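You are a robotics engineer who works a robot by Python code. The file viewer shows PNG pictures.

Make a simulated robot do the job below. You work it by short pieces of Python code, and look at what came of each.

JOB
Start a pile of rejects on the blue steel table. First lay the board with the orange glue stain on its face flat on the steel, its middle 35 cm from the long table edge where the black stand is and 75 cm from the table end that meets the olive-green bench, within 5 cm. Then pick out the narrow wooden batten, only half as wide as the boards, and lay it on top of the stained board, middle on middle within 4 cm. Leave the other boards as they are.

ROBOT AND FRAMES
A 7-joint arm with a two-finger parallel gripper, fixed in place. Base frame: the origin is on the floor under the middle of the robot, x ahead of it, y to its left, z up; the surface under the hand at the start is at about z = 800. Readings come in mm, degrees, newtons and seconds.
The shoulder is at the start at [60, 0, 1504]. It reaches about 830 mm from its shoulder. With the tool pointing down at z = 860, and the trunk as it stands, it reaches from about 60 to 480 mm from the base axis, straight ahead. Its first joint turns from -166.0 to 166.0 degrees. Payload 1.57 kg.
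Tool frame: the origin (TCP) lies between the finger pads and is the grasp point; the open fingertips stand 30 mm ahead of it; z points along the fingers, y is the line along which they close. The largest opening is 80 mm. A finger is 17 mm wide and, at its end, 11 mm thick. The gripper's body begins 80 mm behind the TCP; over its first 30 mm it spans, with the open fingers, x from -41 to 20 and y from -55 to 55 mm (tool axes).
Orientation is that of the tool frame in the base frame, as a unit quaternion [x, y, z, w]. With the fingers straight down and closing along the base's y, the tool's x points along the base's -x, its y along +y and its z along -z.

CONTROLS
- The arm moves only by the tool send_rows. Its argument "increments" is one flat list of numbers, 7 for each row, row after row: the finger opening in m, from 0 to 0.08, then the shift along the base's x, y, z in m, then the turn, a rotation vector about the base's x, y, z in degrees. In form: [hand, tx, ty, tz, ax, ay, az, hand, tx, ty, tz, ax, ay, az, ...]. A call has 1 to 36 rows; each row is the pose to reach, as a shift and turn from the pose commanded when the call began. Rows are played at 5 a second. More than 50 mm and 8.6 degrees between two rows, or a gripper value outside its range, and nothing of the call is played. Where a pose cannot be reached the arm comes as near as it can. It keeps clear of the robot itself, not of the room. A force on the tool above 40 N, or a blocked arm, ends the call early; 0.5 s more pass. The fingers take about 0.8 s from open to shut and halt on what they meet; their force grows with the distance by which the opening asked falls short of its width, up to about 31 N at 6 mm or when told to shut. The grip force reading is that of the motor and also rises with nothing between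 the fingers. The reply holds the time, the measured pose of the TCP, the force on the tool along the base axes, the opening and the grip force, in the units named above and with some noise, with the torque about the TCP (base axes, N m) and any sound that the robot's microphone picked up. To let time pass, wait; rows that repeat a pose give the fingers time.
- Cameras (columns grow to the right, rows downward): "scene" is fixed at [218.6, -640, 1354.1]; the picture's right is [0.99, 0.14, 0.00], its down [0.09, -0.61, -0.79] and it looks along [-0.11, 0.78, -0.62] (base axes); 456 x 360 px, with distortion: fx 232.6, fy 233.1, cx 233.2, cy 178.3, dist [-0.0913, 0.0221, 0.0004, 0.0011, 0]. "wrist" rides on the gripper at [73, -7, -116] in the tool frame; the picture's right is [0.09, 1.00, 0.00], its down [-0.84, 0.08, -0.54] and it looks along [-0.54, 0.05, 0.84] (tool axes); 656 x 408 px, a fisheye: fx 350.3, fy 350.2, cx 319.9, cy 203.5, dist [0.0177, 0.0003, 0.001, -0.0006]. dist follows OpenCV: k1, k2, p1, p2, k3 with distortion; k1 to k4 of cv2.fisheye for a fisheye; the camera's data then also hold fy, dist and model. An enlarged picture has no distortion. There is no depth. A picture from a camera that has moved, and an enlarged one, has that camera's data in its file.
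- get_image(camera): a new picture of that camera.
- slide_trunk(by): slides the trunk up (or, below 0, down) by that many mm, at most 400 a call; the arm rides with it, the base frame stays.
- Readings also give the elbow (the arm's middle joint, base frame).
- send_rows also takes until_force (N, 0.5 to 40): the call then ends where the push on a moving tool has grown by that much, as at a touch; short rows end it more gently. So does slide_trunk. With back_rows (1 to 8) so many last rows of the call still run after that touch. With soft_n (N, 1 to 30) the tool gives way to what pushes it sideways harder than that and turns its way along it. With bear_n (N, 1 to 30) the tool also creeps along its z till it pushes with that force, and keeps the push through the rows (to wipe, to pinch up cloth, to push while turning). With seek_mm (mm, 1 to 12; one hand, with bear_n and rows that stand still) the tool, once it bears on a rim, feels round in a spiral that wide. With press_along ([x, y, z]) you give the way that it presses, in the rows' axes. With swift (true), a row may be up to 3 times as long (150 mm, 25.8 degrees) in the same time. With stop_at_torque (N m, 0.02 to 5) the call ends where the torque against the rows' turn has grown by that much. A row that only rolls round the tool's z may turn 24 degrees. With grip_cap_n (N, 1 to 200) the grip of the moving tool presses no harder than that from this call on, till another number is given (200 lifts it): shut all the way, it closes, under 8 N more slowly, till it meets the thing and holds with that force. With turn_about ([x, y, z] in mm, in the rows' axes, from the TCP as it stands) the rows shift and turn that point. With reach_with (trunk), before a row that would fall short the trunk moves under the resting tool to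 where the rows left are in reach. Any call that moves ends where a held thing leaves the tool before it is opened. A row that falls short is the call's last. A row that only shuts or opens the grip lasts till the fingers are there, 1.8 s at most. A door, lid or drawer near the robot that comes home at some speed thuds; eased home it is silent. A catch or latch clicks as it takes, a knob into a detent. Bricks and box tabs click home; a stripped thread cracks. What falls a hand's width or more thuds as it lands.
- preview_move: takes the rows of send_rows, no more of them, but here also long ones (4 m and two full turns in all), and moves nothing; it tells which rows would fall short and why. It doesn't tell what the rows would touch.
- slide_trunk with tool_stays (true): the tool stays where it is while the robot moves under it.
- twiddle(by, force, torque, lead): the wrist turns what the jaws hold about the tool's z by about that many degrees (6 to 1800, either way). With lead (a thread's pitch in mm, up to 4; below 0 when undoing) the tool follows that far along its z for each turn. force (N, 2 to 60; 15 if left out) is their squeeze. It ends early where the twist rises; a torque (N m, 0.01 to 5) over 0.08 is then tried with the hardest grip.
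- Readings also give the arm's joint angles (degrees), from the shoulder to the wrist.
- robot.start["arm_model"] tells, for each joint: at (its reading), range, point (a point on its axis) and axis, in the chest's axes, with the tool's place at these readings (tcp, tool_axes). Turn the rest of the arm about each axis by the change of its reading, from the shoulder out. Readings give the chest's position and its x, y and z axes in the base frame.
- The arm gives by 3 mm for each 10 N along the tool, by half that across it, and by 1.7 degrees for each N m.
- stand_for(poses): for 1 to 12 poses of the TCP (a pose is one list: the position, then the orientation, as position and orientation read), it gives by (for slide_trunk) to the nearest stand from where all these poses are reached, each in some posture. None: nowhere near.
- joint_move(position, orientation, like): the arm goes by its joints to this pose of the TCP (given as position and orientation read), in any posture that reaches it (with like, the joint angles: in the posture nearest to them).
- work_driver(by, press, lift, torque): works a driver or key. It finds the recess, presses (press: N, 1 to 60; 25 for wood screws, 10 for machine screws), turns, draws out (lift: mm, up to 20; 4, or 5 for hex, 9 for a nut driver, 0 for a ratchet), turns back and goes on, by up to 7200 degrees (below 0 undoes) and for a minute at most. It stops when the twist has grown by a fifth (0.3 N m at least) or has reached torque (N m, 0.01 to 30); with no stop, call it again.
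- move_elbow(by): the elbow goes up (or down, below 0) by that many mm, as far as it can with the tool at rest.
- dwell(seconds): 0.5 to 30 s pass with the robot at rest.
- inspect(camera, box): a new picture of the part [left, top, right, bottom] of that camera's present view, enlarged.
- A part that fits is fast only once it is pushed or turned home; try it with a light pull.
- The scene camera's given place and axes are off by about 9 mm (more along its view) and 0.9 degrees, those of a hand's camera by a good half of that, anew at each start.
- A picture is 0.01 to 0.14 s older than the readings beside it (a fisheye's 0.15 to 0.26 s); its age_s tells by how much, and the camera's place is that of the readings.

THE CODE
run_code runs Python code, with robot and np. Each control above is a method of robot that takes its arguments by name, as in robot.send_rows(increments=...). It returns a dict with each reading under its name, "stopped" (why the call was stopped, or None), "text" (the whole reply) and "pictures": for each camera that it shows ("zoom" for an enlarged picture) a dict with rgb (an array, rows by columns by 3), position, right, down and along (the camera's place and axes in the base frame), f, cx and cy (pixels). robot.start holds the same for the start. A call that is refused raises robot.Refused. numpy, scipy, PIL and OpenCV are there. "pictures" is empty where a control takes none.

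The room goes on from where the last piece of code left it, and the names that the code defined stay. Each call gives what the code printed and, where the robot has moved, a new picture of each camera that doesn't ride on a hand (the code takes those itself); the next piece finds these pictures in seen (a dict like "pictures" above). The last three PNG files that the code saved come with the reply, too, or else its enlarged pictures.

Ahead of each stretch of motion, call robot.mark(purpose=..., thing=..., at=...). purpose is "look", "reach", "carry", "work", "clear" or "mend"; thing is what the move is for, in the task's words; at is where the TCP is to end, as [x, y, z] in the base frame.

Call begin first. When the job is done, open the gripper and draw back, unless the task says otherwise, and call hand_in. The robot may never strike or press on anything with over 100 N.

Request:
begin()

```text
The code runs in /workdir/runs/start0.
time: 0.0
position: [312.8, 339.8, 1016.4]
orientation: [0.0, 1.0, 0.0, 0.0]
contact_force: [0.5, -0.2, -0.6]
moment: [0.0, -0.02, 0.0]
finger_gap: 79.9
grip_force: 0.1
joint angles: [-67.7, 18.9, 19.2, 80.2, -6.2, -98.0, 48.6]
elbow: [118.5, 110.2, 1230.1]
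trunk travel left (down, up): [-879.0, 111.0]
chest position: [0.4, 1.3, 1504.0]
chest axes: [[1.0, 0.0, 0.0], [0.0, 1.0, 0.0], [0.0, 0.0, 1.0]]
at 0 s; pictures: scene
```

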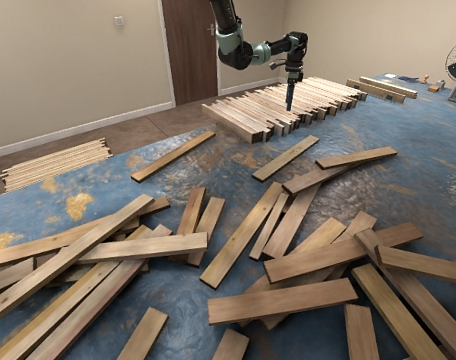

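```python
import numpy as np, cv2
from PIL import Image
print(robot.start.keys())
print(robot.start['text'])
print(robot.start['arm_model'])
s=robot.get_image(camera='scene')
w=robot.get_image(camera='wrist')
for r in (s,w):
    for k,p in r['pictures'].items():
        print(k,{a:b for a,b in p.items() if a!='rgb'})
Image.fromarray(s['pictures']['scene']['rgb']).resize((1368,1080),Image.LANCZOS).save('scene.png')
Image.fromarray(w['pictures']['wrist']['rgb']).resize((1312,816),Image.LANCZOS).save('wrist.png')
```

```text
dict_keys(['stopped', 'text', 'time', 'position', 'orientation', 'contact_force', 'moment', 'finger_gap', 'grip_force', 'joint angles', 'elbow', 'trunk travel left (down, up)', 'chest position', 'chest axes', 'pictures', 'arm_model'])
time: 0.0
position: [312.8, 339.8, 1016.4]
orientation: [0.0, 1.0, 0.0, 0.0]
contact_force: [0.5, -0.2, -0.6]
moment: [0.0, -0.02, 0.0]
finger_gap: 79.9
grip_force: 0.1
joint angles: [-67.7, 18.9, 19.2, 80.2, -6.2, -98.0, 48.6]
elbow: [118.5, 110.2, 1230.1]
trunk travel left (down, up): [-879.0, 111.0]
chest position: [0.4, 1.3, 1504.0]
chest axes: [[1.0, 0.0, 0.0], [0.0, 1.0, 0.0], [0.0, 0.0, 1.0]]
{'at': [-67.72, 18.87, 19.22, 80.19, -6.16, -98.03, 48.61], 'range': [[-164.0, 164.0], [-66.0, 124.0], [-147.0, 147.0], [2.0, 147.0], [-164.0, 164.0], [-115.0, 115.0], [-172.0, 172.0]], 'point': [[60.0, 0.0, 90.0], [60.0, 0.0, 0.0], [71.0, 26.9, -85.2], [116.2, 111.0, -274.6], [179.4, 187.6, -291.0], [313.0, 339.1, -262.5], [313.0, 339.1, -332.5]], 'axis': [[0.0, 0.0, -1.0], [0.9254, -0.3791, 0.0], [0.1226, 0.2993, -0.9463], [0.7557, -0.6462, -0.1065], [0.6549, 0.7427, 0.1396], [0.7501, -0.6613, -0.0003], [-0.0002, 0.0002, -1.0]], 'slides': [False, False, False, False, False, False, False], 'tcp': [313.0, 339.2, -487.5], 'tool_axes':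 [[-1.0, 0.0002, 0.0002], [0.0002, 1.0, 0.0002], [-0.0002, 0.0002, -1.0]]}
scene {'position': array([ 218.6, -640. , 1354.1]), 'right': array([0.9904, 0.138 , 0.    ]), 'down': array([ 0.0851, -0.6104, -0.7875]), 'along': array([-0.1087,  0.78  , -0.6163]), 'f': 232.6, 'cx': 233.2, 'cy': 178.3, 'fy': 233.1, 'dist': array([-0.0913,  0.0221,  0.0004,  0.0011,  0.    ]), 'model': 'radial', 'age_s': 0.045}
wrist {'position': array([ 239.7,  332.9, 1131.4]), 'right': array([-0.091 ,  0.9959, -0.001 ]), 'down': array([0.8371, 0.077 , 0.5415]), 'along': array([ 0.5394,  0.0485, -0.8407]), 'f': 350.3, 'cx': 319.9, 'cy': 203.5, 'fy': 350.2, 'dist': array([ 0.0177,  0.0003,  0.001 , -0.0006]), 'model': 'fisheye', 'age_s': 0.177}
at 0 s; pictures: scene.png, wrist.png
```

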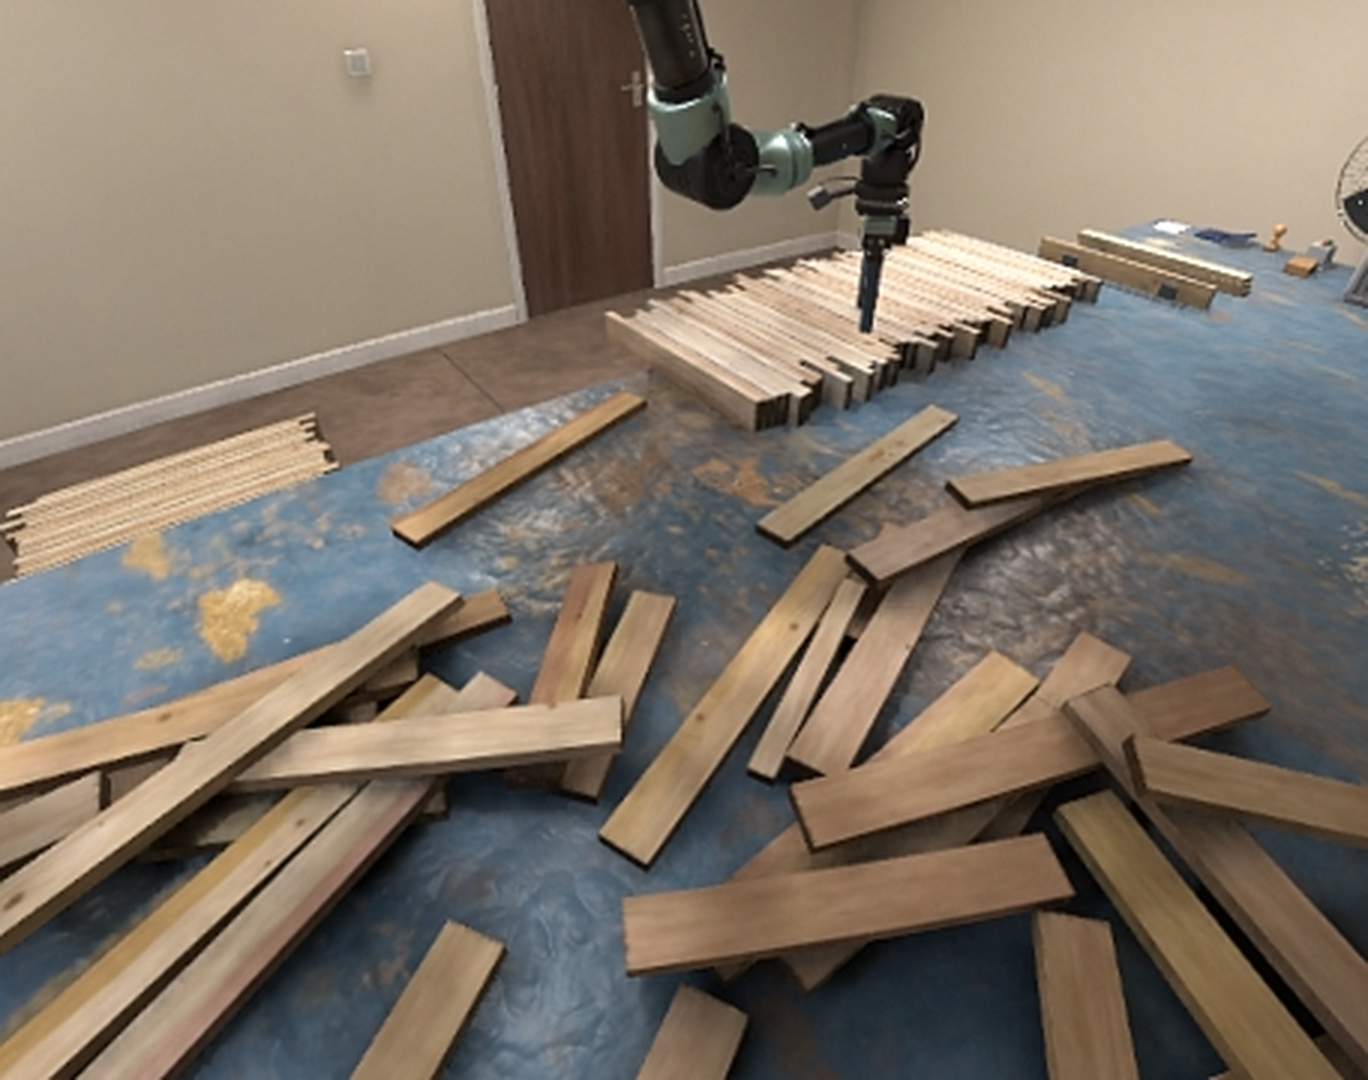

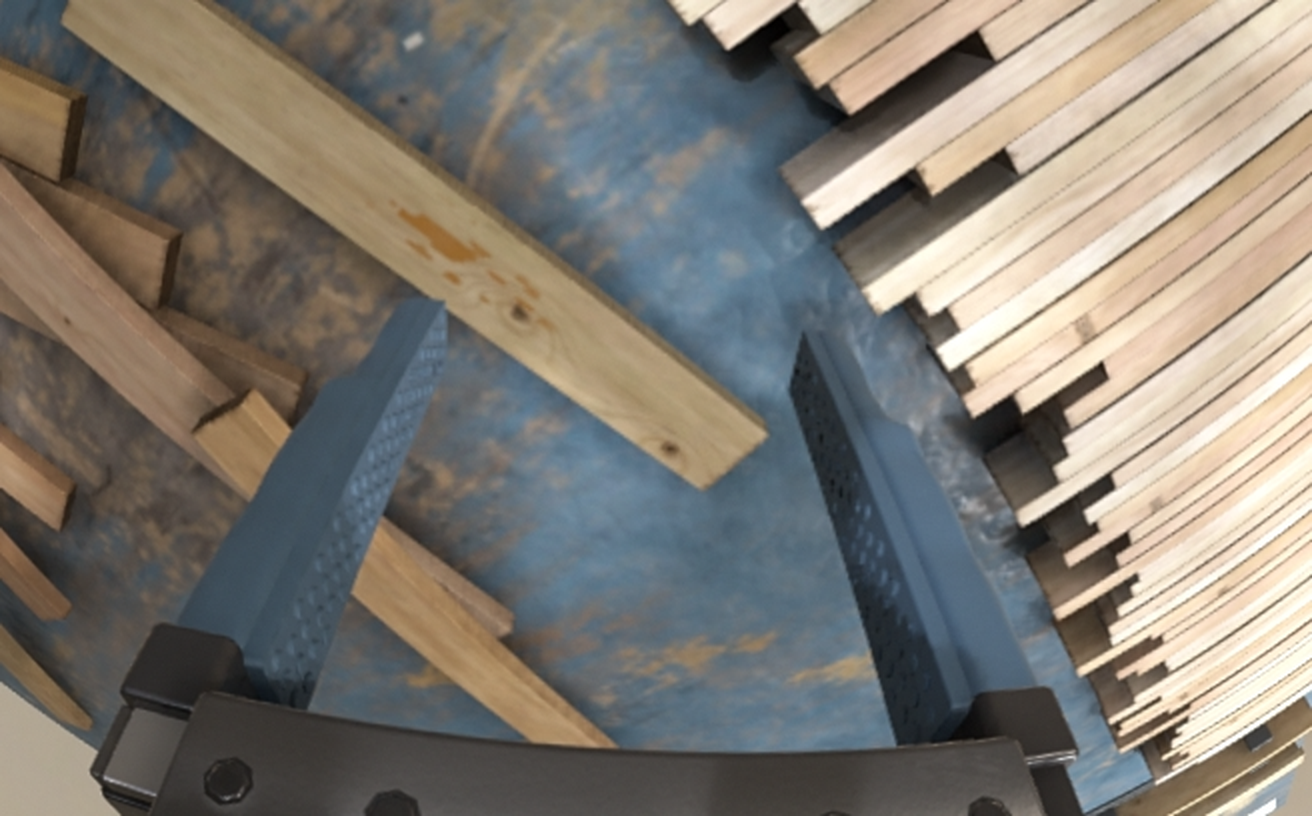

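```python
def K_of(p): return np.array([[p['f'],0,p['cx']],[0,p.get('fy',p['f']),p['cy']],[0,0,1.]])
def Rc(p): return np.array([p['right'],p['down'],p['along']],float)
def proj(p,P):
    P=np.atleast_2d(np.array(P,float)); X=(P-p['position'])@Rc(p).T
    m=p.get('model'); K=K_of(p)
    if m=='fisheye':
        r=np.hypot(X[:,0],X[:,1]); th=np.arctan2(r,X[:,2]); k=p['dist']
        td=th*(1+k[0]*th**2+k[1]*th**4+k[2]*th**6+k[3]*th**8)
        x=X[:,0]/np.maximum(r,1e-9)*td; y=X[:,1]/np.maximum(r,1e-9)*td
        bad=th>1.5
    else:
        bad=X[:,2]<=1
        z=np.where(bad,1,X[:,2]); x=X[:,0]/z; y=X[:,1]/z
        if m=='radial':
            k1,k2,p1,p2,k3=p['dist']; r2=x*x+y*y; bad|=r2>3
            d=1+k1*r2+k2*r2**2+k3*r2**3
            x,y=x*d+2*p1*x*y+p2*(r2+2*x*x), y*d+p1*(r2+2*y*y)+2*p2*x*y
    uv=np.stack([K[0,0]*x+K[0,2],K[1,1]*y+K[1,2]],1); uv[bad]=-1e4
    return uv
def ray(p,uv):
    uv=np.atleast_2d(np.array(uv,float)); K=K_of(p); m=p.get('model')
    x=(uv[:,0]-K[0,2])/K[0,0]; y=(uv[:,1]-K[1,2])/K[1,1]
    if m=='fisheye':
        td=np.hypot(x,y); th=td.copy(); k=p['dist']
        for i in range(20): th=td/(1+k[0]*th**2+k[1]*th**4+k[2]*th**6+k[3]*th**8)
        s=np.sin(th)/np.maximum(td,1e-9); d=np.stack([x*s,y*s,np.cos(th)],1)
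    elif m=='radial':
        u=cv2.undistortPointsIter(uv.reshape(-1,1,2),K,np.array(p['dist']),None,None,(3,100,1e-9)).reshape(-1,2)
        d=np.c_[u,np.ones(len(u))]
    else: d=np.stack([x,y,np.ones(len(x))],1)
    d=d@Rc(p); return d/np.linalg.norm(d,axis=1)[:,None]
def hit(p,uv,z):
    d=ray(p,uv); t=(z-p['position'][2])/d[:,2]; return p['position']+d*t[:,None]
def topdown(p,z,x0,x1,y0,y1,s,grid=100):
    # picture: right = +x, up = +y
    xs=np.arange(x0,x1,s); ys=np.arange(y1,y0,-s); X,Y=np.meshgrid(xs,ys)
    uv=proj(p,np.c_[X.ravel(),Y.ravel(),np.full(X.size,z)]).astype(np.float32)
    im=cv2.remap(p['rgb'],uv[:,0].reshape(X.shape),uv[:,1].reshape(X.shape),cv2.INTER_CUBIC)
    if grid:
        ov=im.copy()
        for x in range(int(np.ceil(x0/grid)*grid),int(x1),grid):
            c=int((x-x0)/s); cv2.line(ov,(c,0),(c,im.shape[0]),(255,255,255),1)
        for y in range(int(np.ceil(y0/grid)*grid),int(y1),grid):
            r=int((y1-y)/s); cv2.line(ov,(0,r),(im.shape[1],r),(255,255,255),1)
        im=cv2.addWeighted(im,0.8,ov,0.2,0)
        for x in range(int(np.ceil(x0/grid)*grid),int(x1),grid):
            cv2.putText(im,str(x),(int((x-x0)/s)+2,12),0,0.4,(255,255,0),1)
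        for y in range(int(np.ceil(y0/grid)*grid),int(y1),grid):
            cv2.putText(im,str(y),(2,int((y1-y)/s)-2),0,0.4,(255,255,0),1)
    return im
S0=s['pictures']['scene']; W0=w['pictures']['wrist']
Image.fromarray(topdown(S0,800,-1200,2000,-900,2000,2.5,200)).save('top.png')
z1=robot.inspect(camera='scene',box=[342,40,456,130])
z2=robot.inspect(camera='scene',box=[0,110,152,230])
for i,z in enumerate((z1,z2)):
    p=z['pictures']['zoom']; print(p['rgb'].shape,{a:b for a,b in p.items() if a!='rgb'})
    Image.fromarray(p['rgb']).resize((p['rgb'].shape[1]*2,p['rgb'].shape[0]*2),Image.LANCZOS).save(f'z{i}.png')
```

```text
(360, 456, 3) {'position': array([ 218.6, -640. , 1354.1]), 'right': array([0.9904, 0.138 , 0.    ]), 'down': array([ 0.0851, -0.6104, -0.7875]), 'along': array([-0.1087,  0.78  , -0.6163]), 'f': 803.1, 'cx': -384.3, 'cy': 525.7, 'age_s': 0.045}
(360, 456, 3) {'position': array([ 218.6, -640. , 1354.1]), 'right': array([0.9904, 0.138 , 0.    ]), 'down': array([ 0.0851, -0.6104, -0.7875]), 'along': array([-0.1087,  0.78  , -0.6163]), 'f': 613.8, 'cx': 673.1, 'cy': 204.1, 'age_s': 0.045}
at 0 s; pictures: top.png, z0.png, z1.png
```

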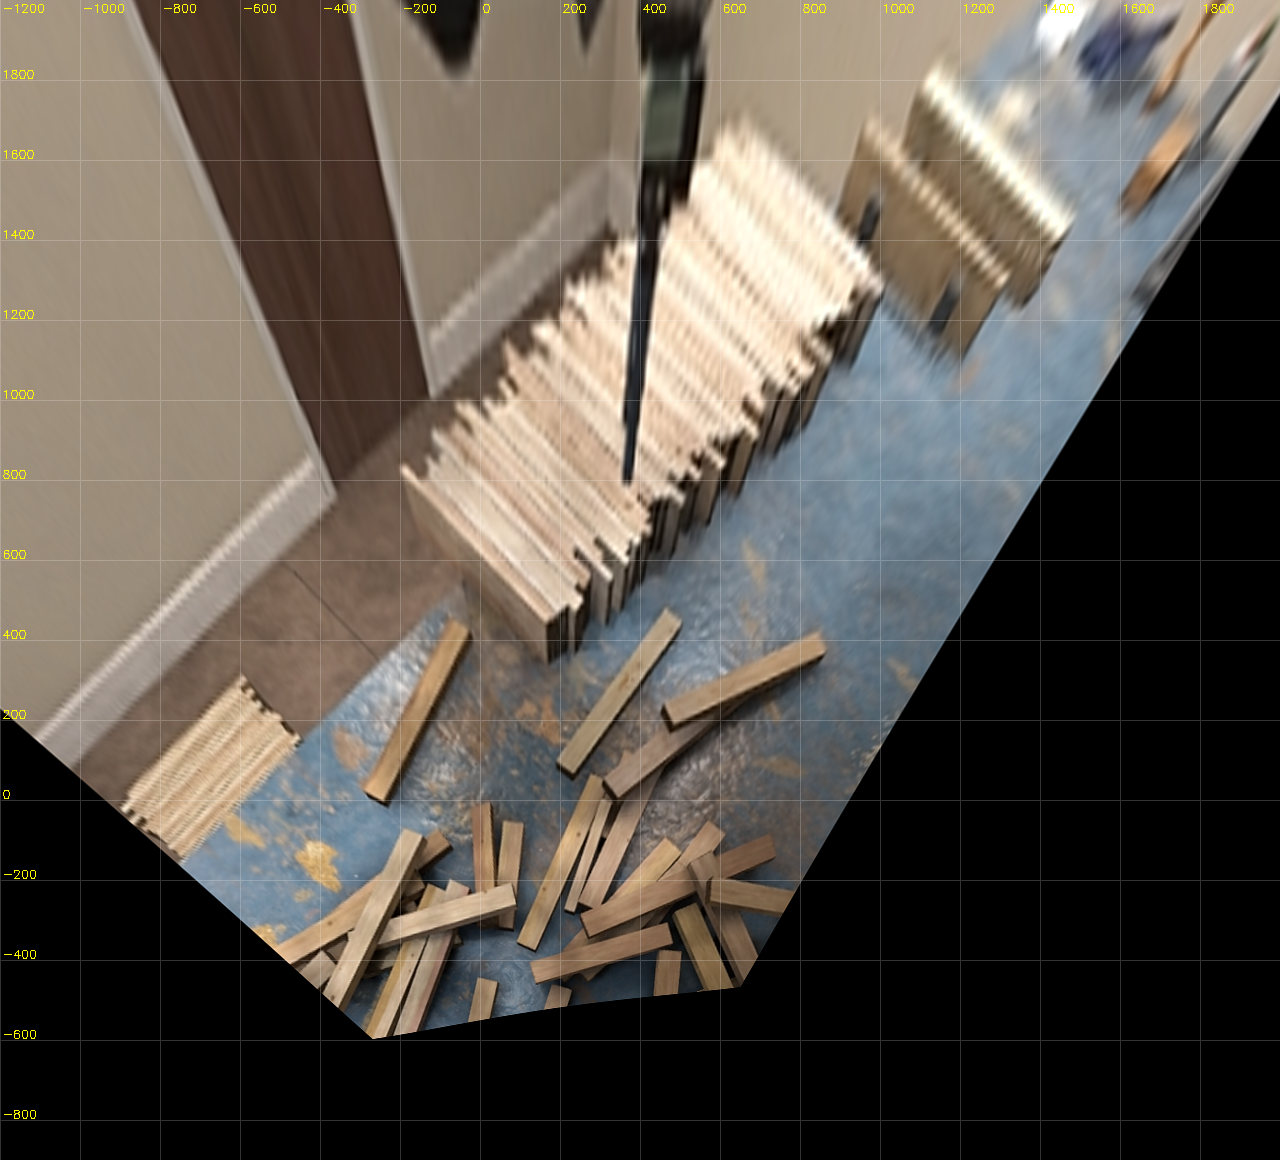

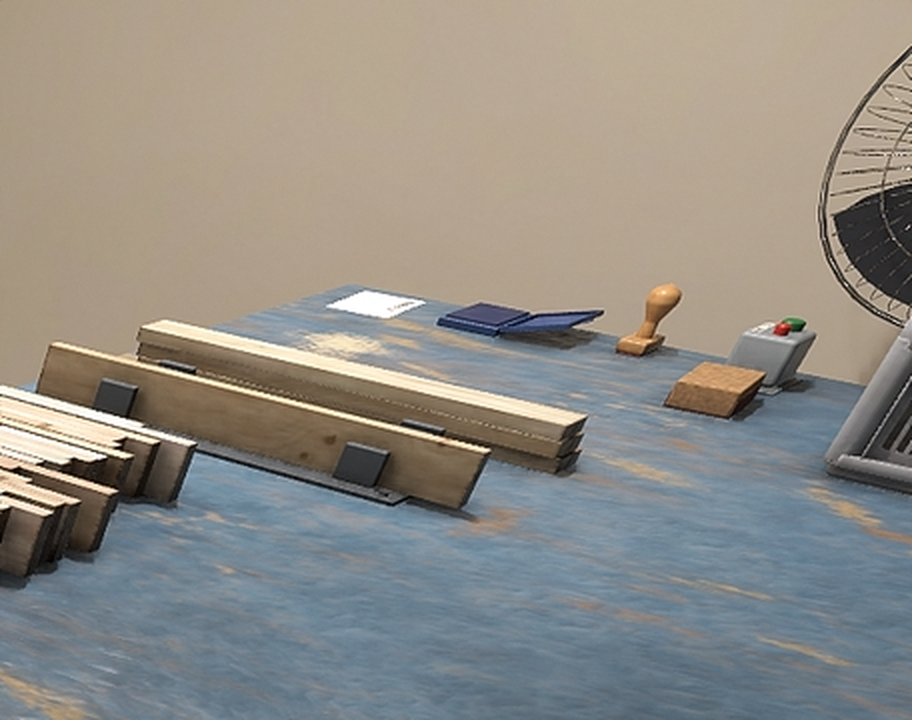

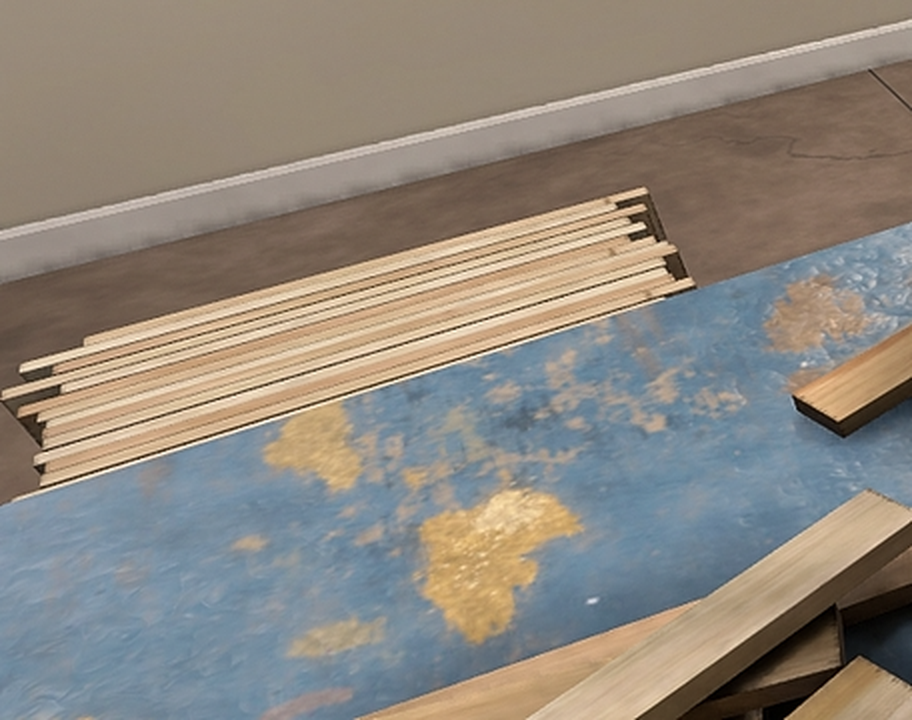

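```python
def zoom(cam,box,name,k=2):
    z=robot.inspect(camera=cam,box=box); p=z['pictures']['zoom']
    Image.fromarray(p['rgb']).resize((int(p['rgb'].shape[1]*k),int(p['rgb'].shape[0]*k)),Image.LANCZOS).save(name)
    return p
Zb=zoom('scene',[215,170,335,270],'z0.png',3)
Zs=zoom('scene',[240,120,335,195],'z1.png',3)
Zf=zoom('scene',[110,110,270,236],'z2.png',3)
```

```text
at 0 s; pictures: z0.png, z1.png, z2.png
```

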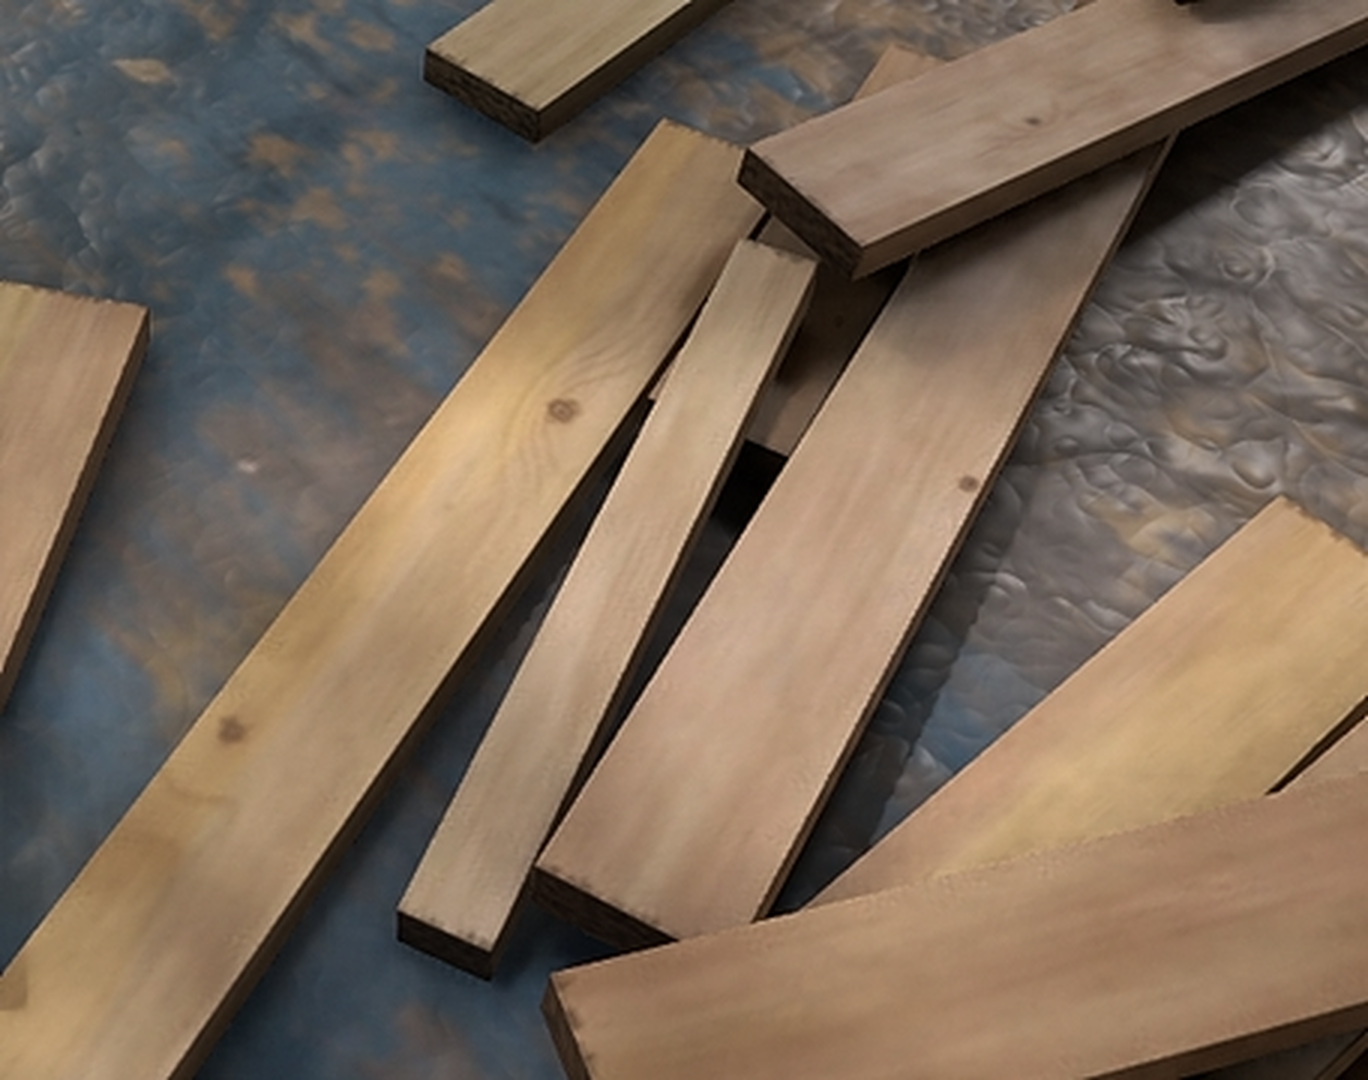

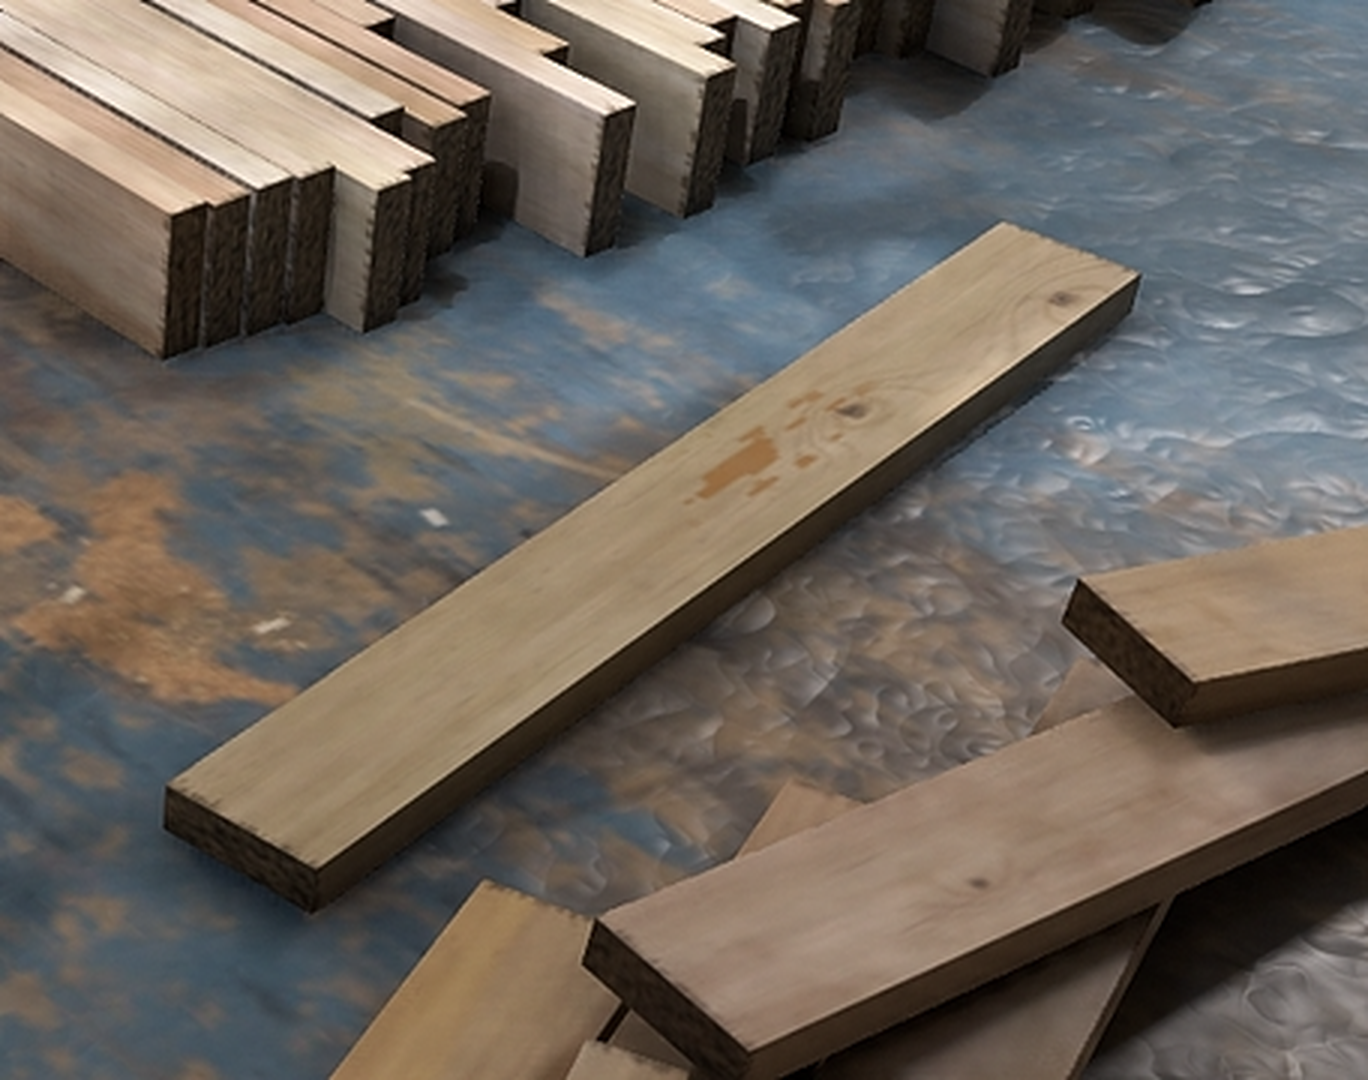

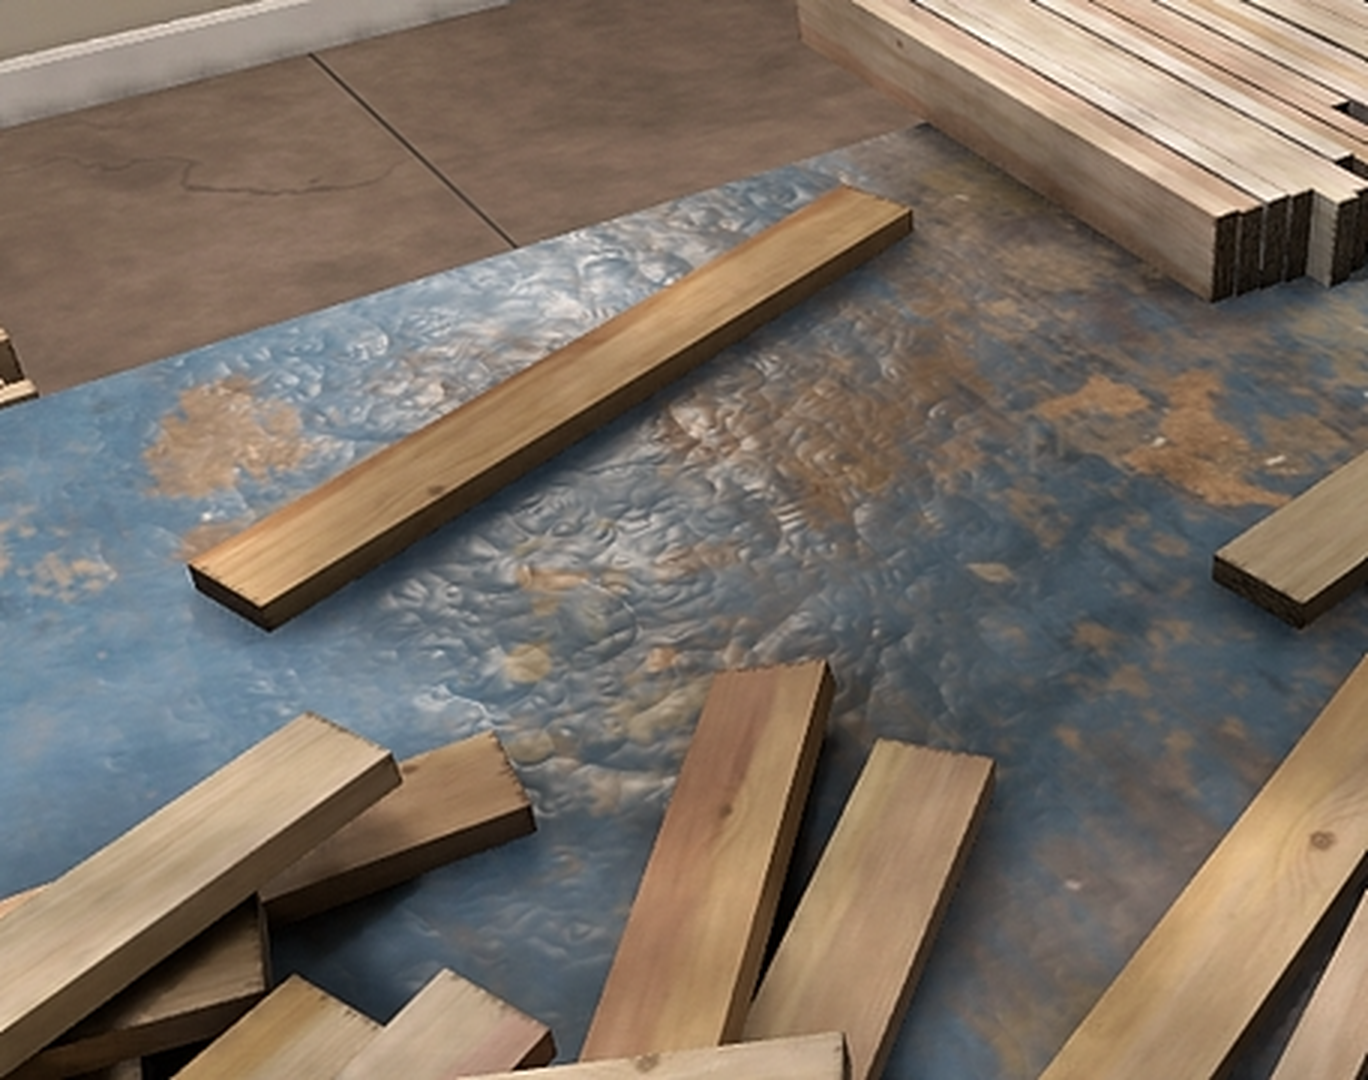

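```python
def px(uv,k): return (np.array(uv,float)+0.5)/k-0.5
def tri(obs):
    A=np.zeros((3,3)); b=np.zeros(3); L=[]
    for p,uv in obs:
        d=ray(p,uv)[0]; M=np.eye(3)-np.outer(d,d); A+=M; b+=M@p['position']; L.append((M,p['position']))
    X=np.linalg.solve(A,b); return X,[float(np.linalg.norm(M@(X-o))) for M,o in L]
np.set_printoptions(precision=1,suppress=True)
pairs={'A':((1003,222),(767,435)),'B':((1141,274),(704,489)),'C':((317,869),(61,22)),'k1':((1062,298),(669,448)),'k2':((852,410),(520,313)),'speck':((433,517),(413,41)),
'b2a':((1079,578),(252,390)),'b2b':((1195,683),(193,434)),'b3':((485,880),(84,95)),'b4':((787,781),(181,234))}
for k,(a,b) in pairs.items():
    print(k,tri([(Zs,px(a,3)),(W0,px(b,2))]))
for z in (805,815,825):
    c=hit(Zs,px([(1003,222),(1141,274),(317,869),(166,785)],3),z); print(z,c,c.mean(0),np.linalg.norm(c[0]-c[1]),np.linalg.norm(c[1]-c[2]))
    c=hit(W0,px([(767,435),(704,489),(61,22)],2),z); print(z,c,(c[0]+c[2])/2,np.linalg.norm(c[0]-c[1]),np.linalg.norm(c[1]-c[2]),np.degrees(np.arctan2(*(c[1]-c[2])[1::-1])))
Z3=zoom('scene',[0,180,228,360],'z0.png',3)
Z4=zoom('scene',[228,180,456,360],'z1.png',3)
Image.fromarray(topdown(W0,800,0,1600,-700,1500,2,200)).save('top.png')
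```

```text
A (array([450.4, 420.8, 825.5]), [2.609342795546698, 2.6093427955467883])
B (array([492.6, 392.5, 823.3]), [2.8049963161666103, 2.8049963161665388])
C (array([232.1,  34.6, 822.9]), [0.6942257021760614, 0.6942257021760891])
k1 (array([463.5, 368.8, 825.3]), [2.3501504548086958, 2.3501504548086425])
k2 (array([389.1, 287.4, 824.8]), [1.515097838853521, 1.515097838853604])
speck (array([260.9, 231.7, 809.5]), [0.7385153145606619, 0.7385153145606982])
b2a (array([430.2, 148.6, 854.7]), [4.475403001228382, 4.4754030012281945])
b2b (array([457.2, 103. , 855.9]), [0.43840582716090304, 0.4384058271608553])
b3 (array([274.8,  42. , 818. ]), [1.8048669921553357, 1.8048669921552585])
b4 (array([356.1,  96.8, 817.5]), [2.033482605153128, 2.0334826051532406])
805 [[462.3 465.4 805. ]
 [505.3 432.1 805. ]
 [233.3  57.3 805. ]
 [190.1  89.2 805. ]] [347.7 261.  805. ] 54.344087320323844 463.0733283890322
805 [[461.2 426.  805. ]
 [503.9 395.3 805. ]
 [230.9  17.3 805. ]] [346.  221.7 805. ] 52.548027129780515 466.24464236384745 54.166521050780766
815 [[457.8 445.2 815. ]
 [500.  412.6 815. ]
 [233.   44.6 815. ]
 [190.7  75.9 815. ]] [345.4 244.6 815. ] 53.35439350644063 454.64001335736145
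815 [[454.4 423.1 815. ]
 [495.8 393.4 815. ]
 [231.2  27.  815. ]] [342.8 225.1 815. ] 50.93809982801022 451.9601864090727 54.166521050780766
825 [[453.4 425.1 825. ]
 [494.8 393.1 825. ]
 [232.7  31.9 825. ]
 [191.2  62.6 825. ]] [343.  228.2 825. ] 52.3646996925575 446.2066983256911
825 [[447.6 420.3 825. ]
 [487.7 391.5 825. ]
 [231.5  36.7 825. ]] [339.5 228.5 825. ] 49.32817252624003 437.675730454298 54.166521050780766
at 0 s; pictures: z0.png, z1.png, top.png
```

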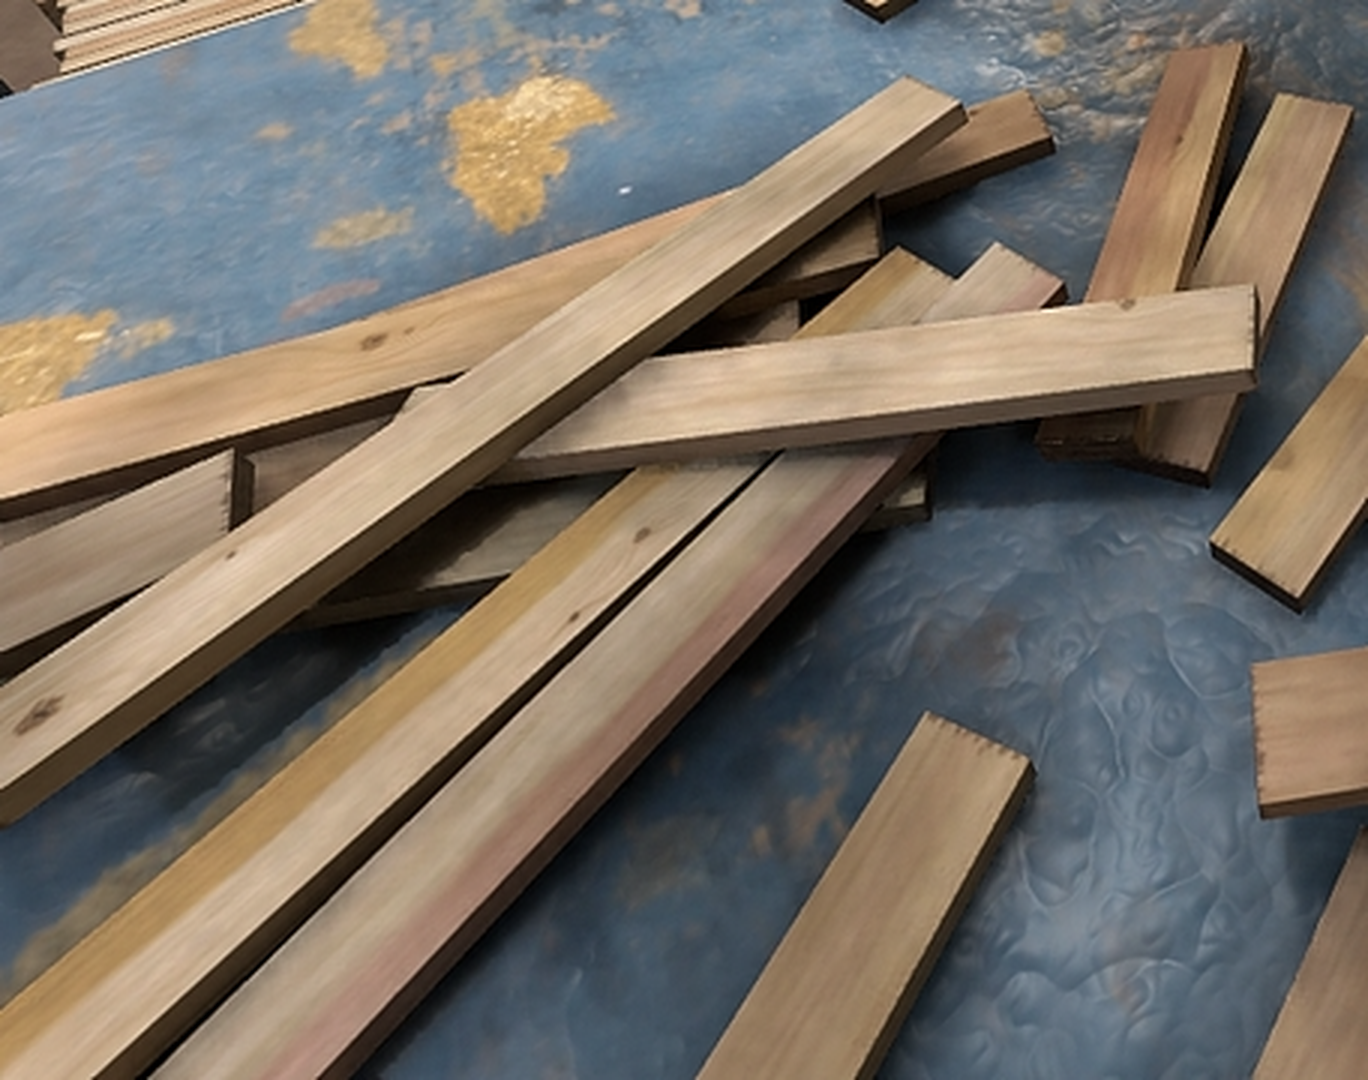

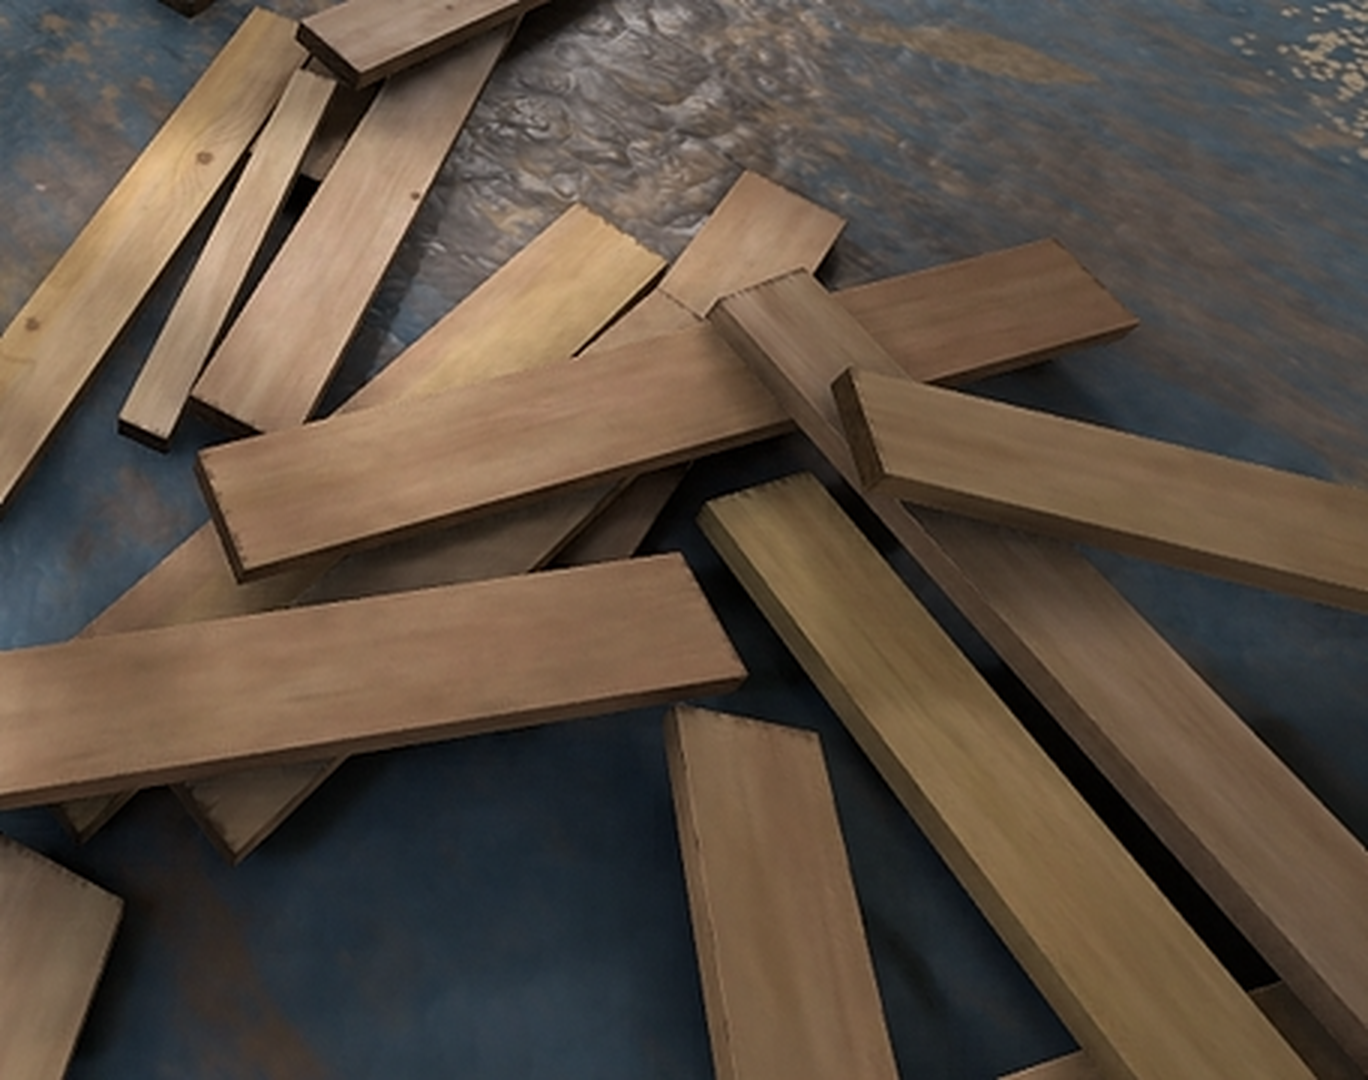

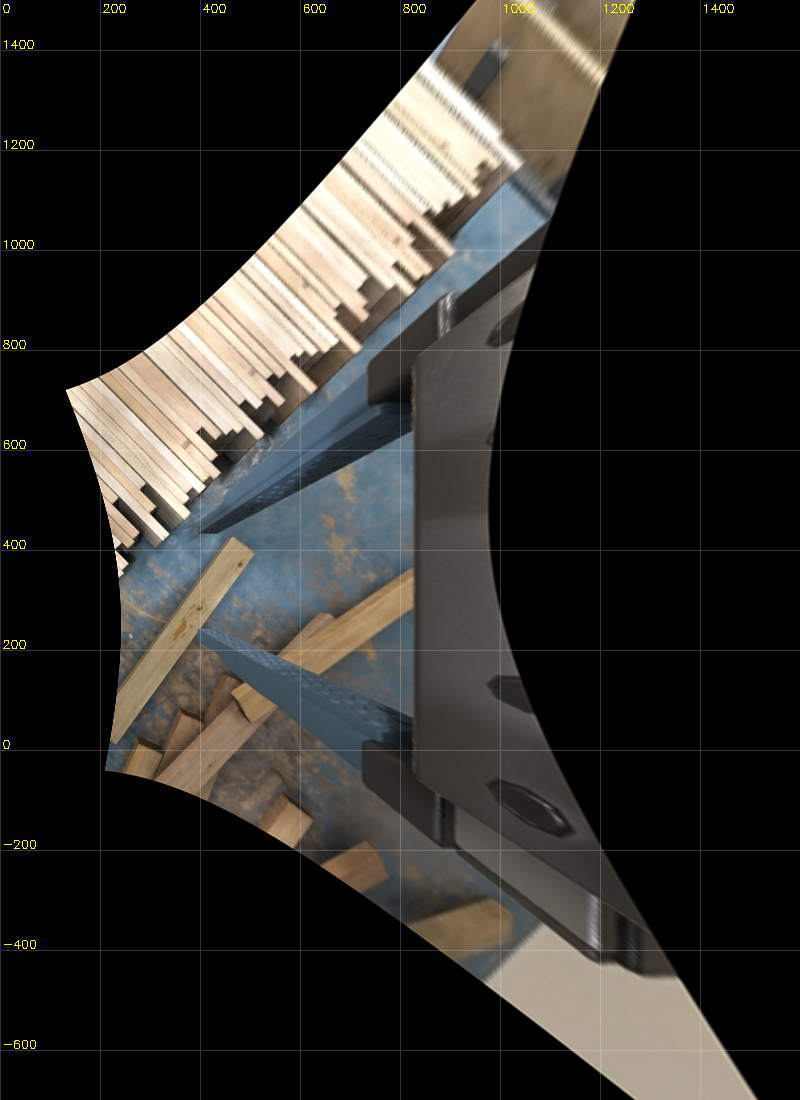

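```python
from scipy.spatial.transform import Rotation as Rot
p0=np.array(robot.start['position'])
for yaw,y2 in ((-125.8,-140),(54.2,40)):
    rows=[0.08,*((np.array([341,227,900])-p0)/1000),0,0,yaw, 0.08,*((np.array([341,227,835])-p0)/1000),0,0,yaw,
          0.08,*((np.array([300,200,980])-p0)/1000),0,0,yaw, 0.08,*((np.array([0,100,950])-p0)/1000),0,0,y2,0.08,*((np.array([0,100,835])-p0)/1000),0,0,y2]
    r=robot.preview_move(increments=[float(x) for x in rows]); print(r)
```

```text
{'stopped': None, 'text': 'every row is in reach', 'every row is in reach': '', 'pictures': {}}
{'stopped': None, 'text': 'every row is in reach', 'every row is in reach': '', 'pictures': {}}
at 0 s; pictures: scene
```

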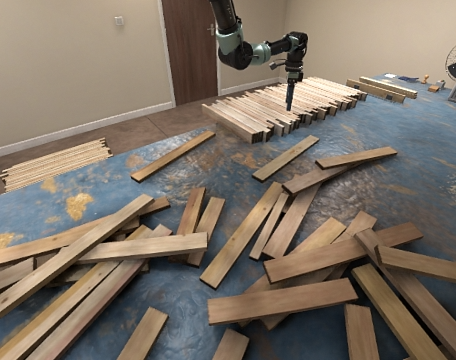

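```python
R_DOWN=Rot.from_quat([0,1,0,0])
def Ryaw(phi): return Rot.from_euler('z',phi,degrees=True)*R_DOWN
cmd={'p':np.array([313.,339.5,1016.4]),'R':R_DOWN,'g':0.08}
def ease(n):
    t=np.arange(1,n+1)/n; return 0.5*(t+ (3*t**2-2*t**3)) if n<4 else 0.25*t+0.75*(3*t**2-2*t**3)
def mkrows(P,Rs,G):
    rows=[]
    for p,R,g in zip(P,Rs,G):
        rows+=[g,*((p-cmd['p'])/1000),*(R*cmd['R'].inv()).as_rotvec(degrees=True)]
    return [float(x) for x in rows]
def path(p,R,g,n,ctrl=()):
    from math import comb
    pts=[cmd['p']]+[np.array(c,float) for c in ctrl]+[np.array(p,float)]; m=len(pts)-1
    s=ease(n); rv=(R*cmd['R'].inv()).as_rotvec()
    P=[sum(comb(m,i)*t**i*(1-t)**(m-i)*pts[i] for i in range(m+1)) for t in s]
    return P,[Rot.from_rotvec(rv*t)*cmd['R'] for t in s],[g]*n
def play(P,Rs,G,**kw):
    global last
    r=robot.send_rows(increments=mkrows(P,Rs,G),**kw); last=r
    if r['stopped'] is None: cmd.update(p=np.array(P[-1],float),R=Rs[-1],g=G[-1])
    else: cmd.update(p=np.array(r['position'],float),R=Rot.from_quat(r['orientation']),g=G[-1])
    print(r['text']); return r
def wpic(name=None):
    r=robot.get_image(camera='wrist'); p=r['pictures']['wrist']
    if name: Image.fromarray(p['rgb']).resize((1312,816),Image.LANCZOS).save(name)
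    return p
robot.mark(purpose='reach',thing='board with the orange glue stain',at=[341,227,836])
r=play(*path([336,245,1008],Ryaw(-109),0.070,19))
robot.dwell(seconds=0.5) if False else None
import time; time.sleep(0.3)
W1=wpic('wrist.png')
Z1=zoom('wrist',[0,270,160,408],'z0.png',2)
Image.fromarray(topdown(W1,803,-1200,800,-900,600,1.5,100)).save('top.png')
```

```text
time: 4.3
position: [335.6, 244.7, 1006.8]
orientation: [0.814, 0.581, 0.003, -0.001]
contact_force: [-0.4, -0.1, 0.1]
moment: [-0.05, 0.0, 0.0]
finger_gap: 70.1
grip_force: 0.1
joint angles: [-71.0, 8.1, 33.0, 93.2, -4.4, -99.7, 146.5]
elbow: [98.6, 58.1, 1208.2]
joints allow a turn about the tool's z of: [30.0, -320.0]
trunk travel left (down, up): [-879.0, 111.0]
chest position: [0.4, 1.3, 1504.0]
chest axes: [[1.0, 0.0, 0.0], [0.0, 1.0, 0.0], [0.0, 0.0, 1.0]]
at 4 s; pictures: scene, wrist.png, z0.png, top.png
```

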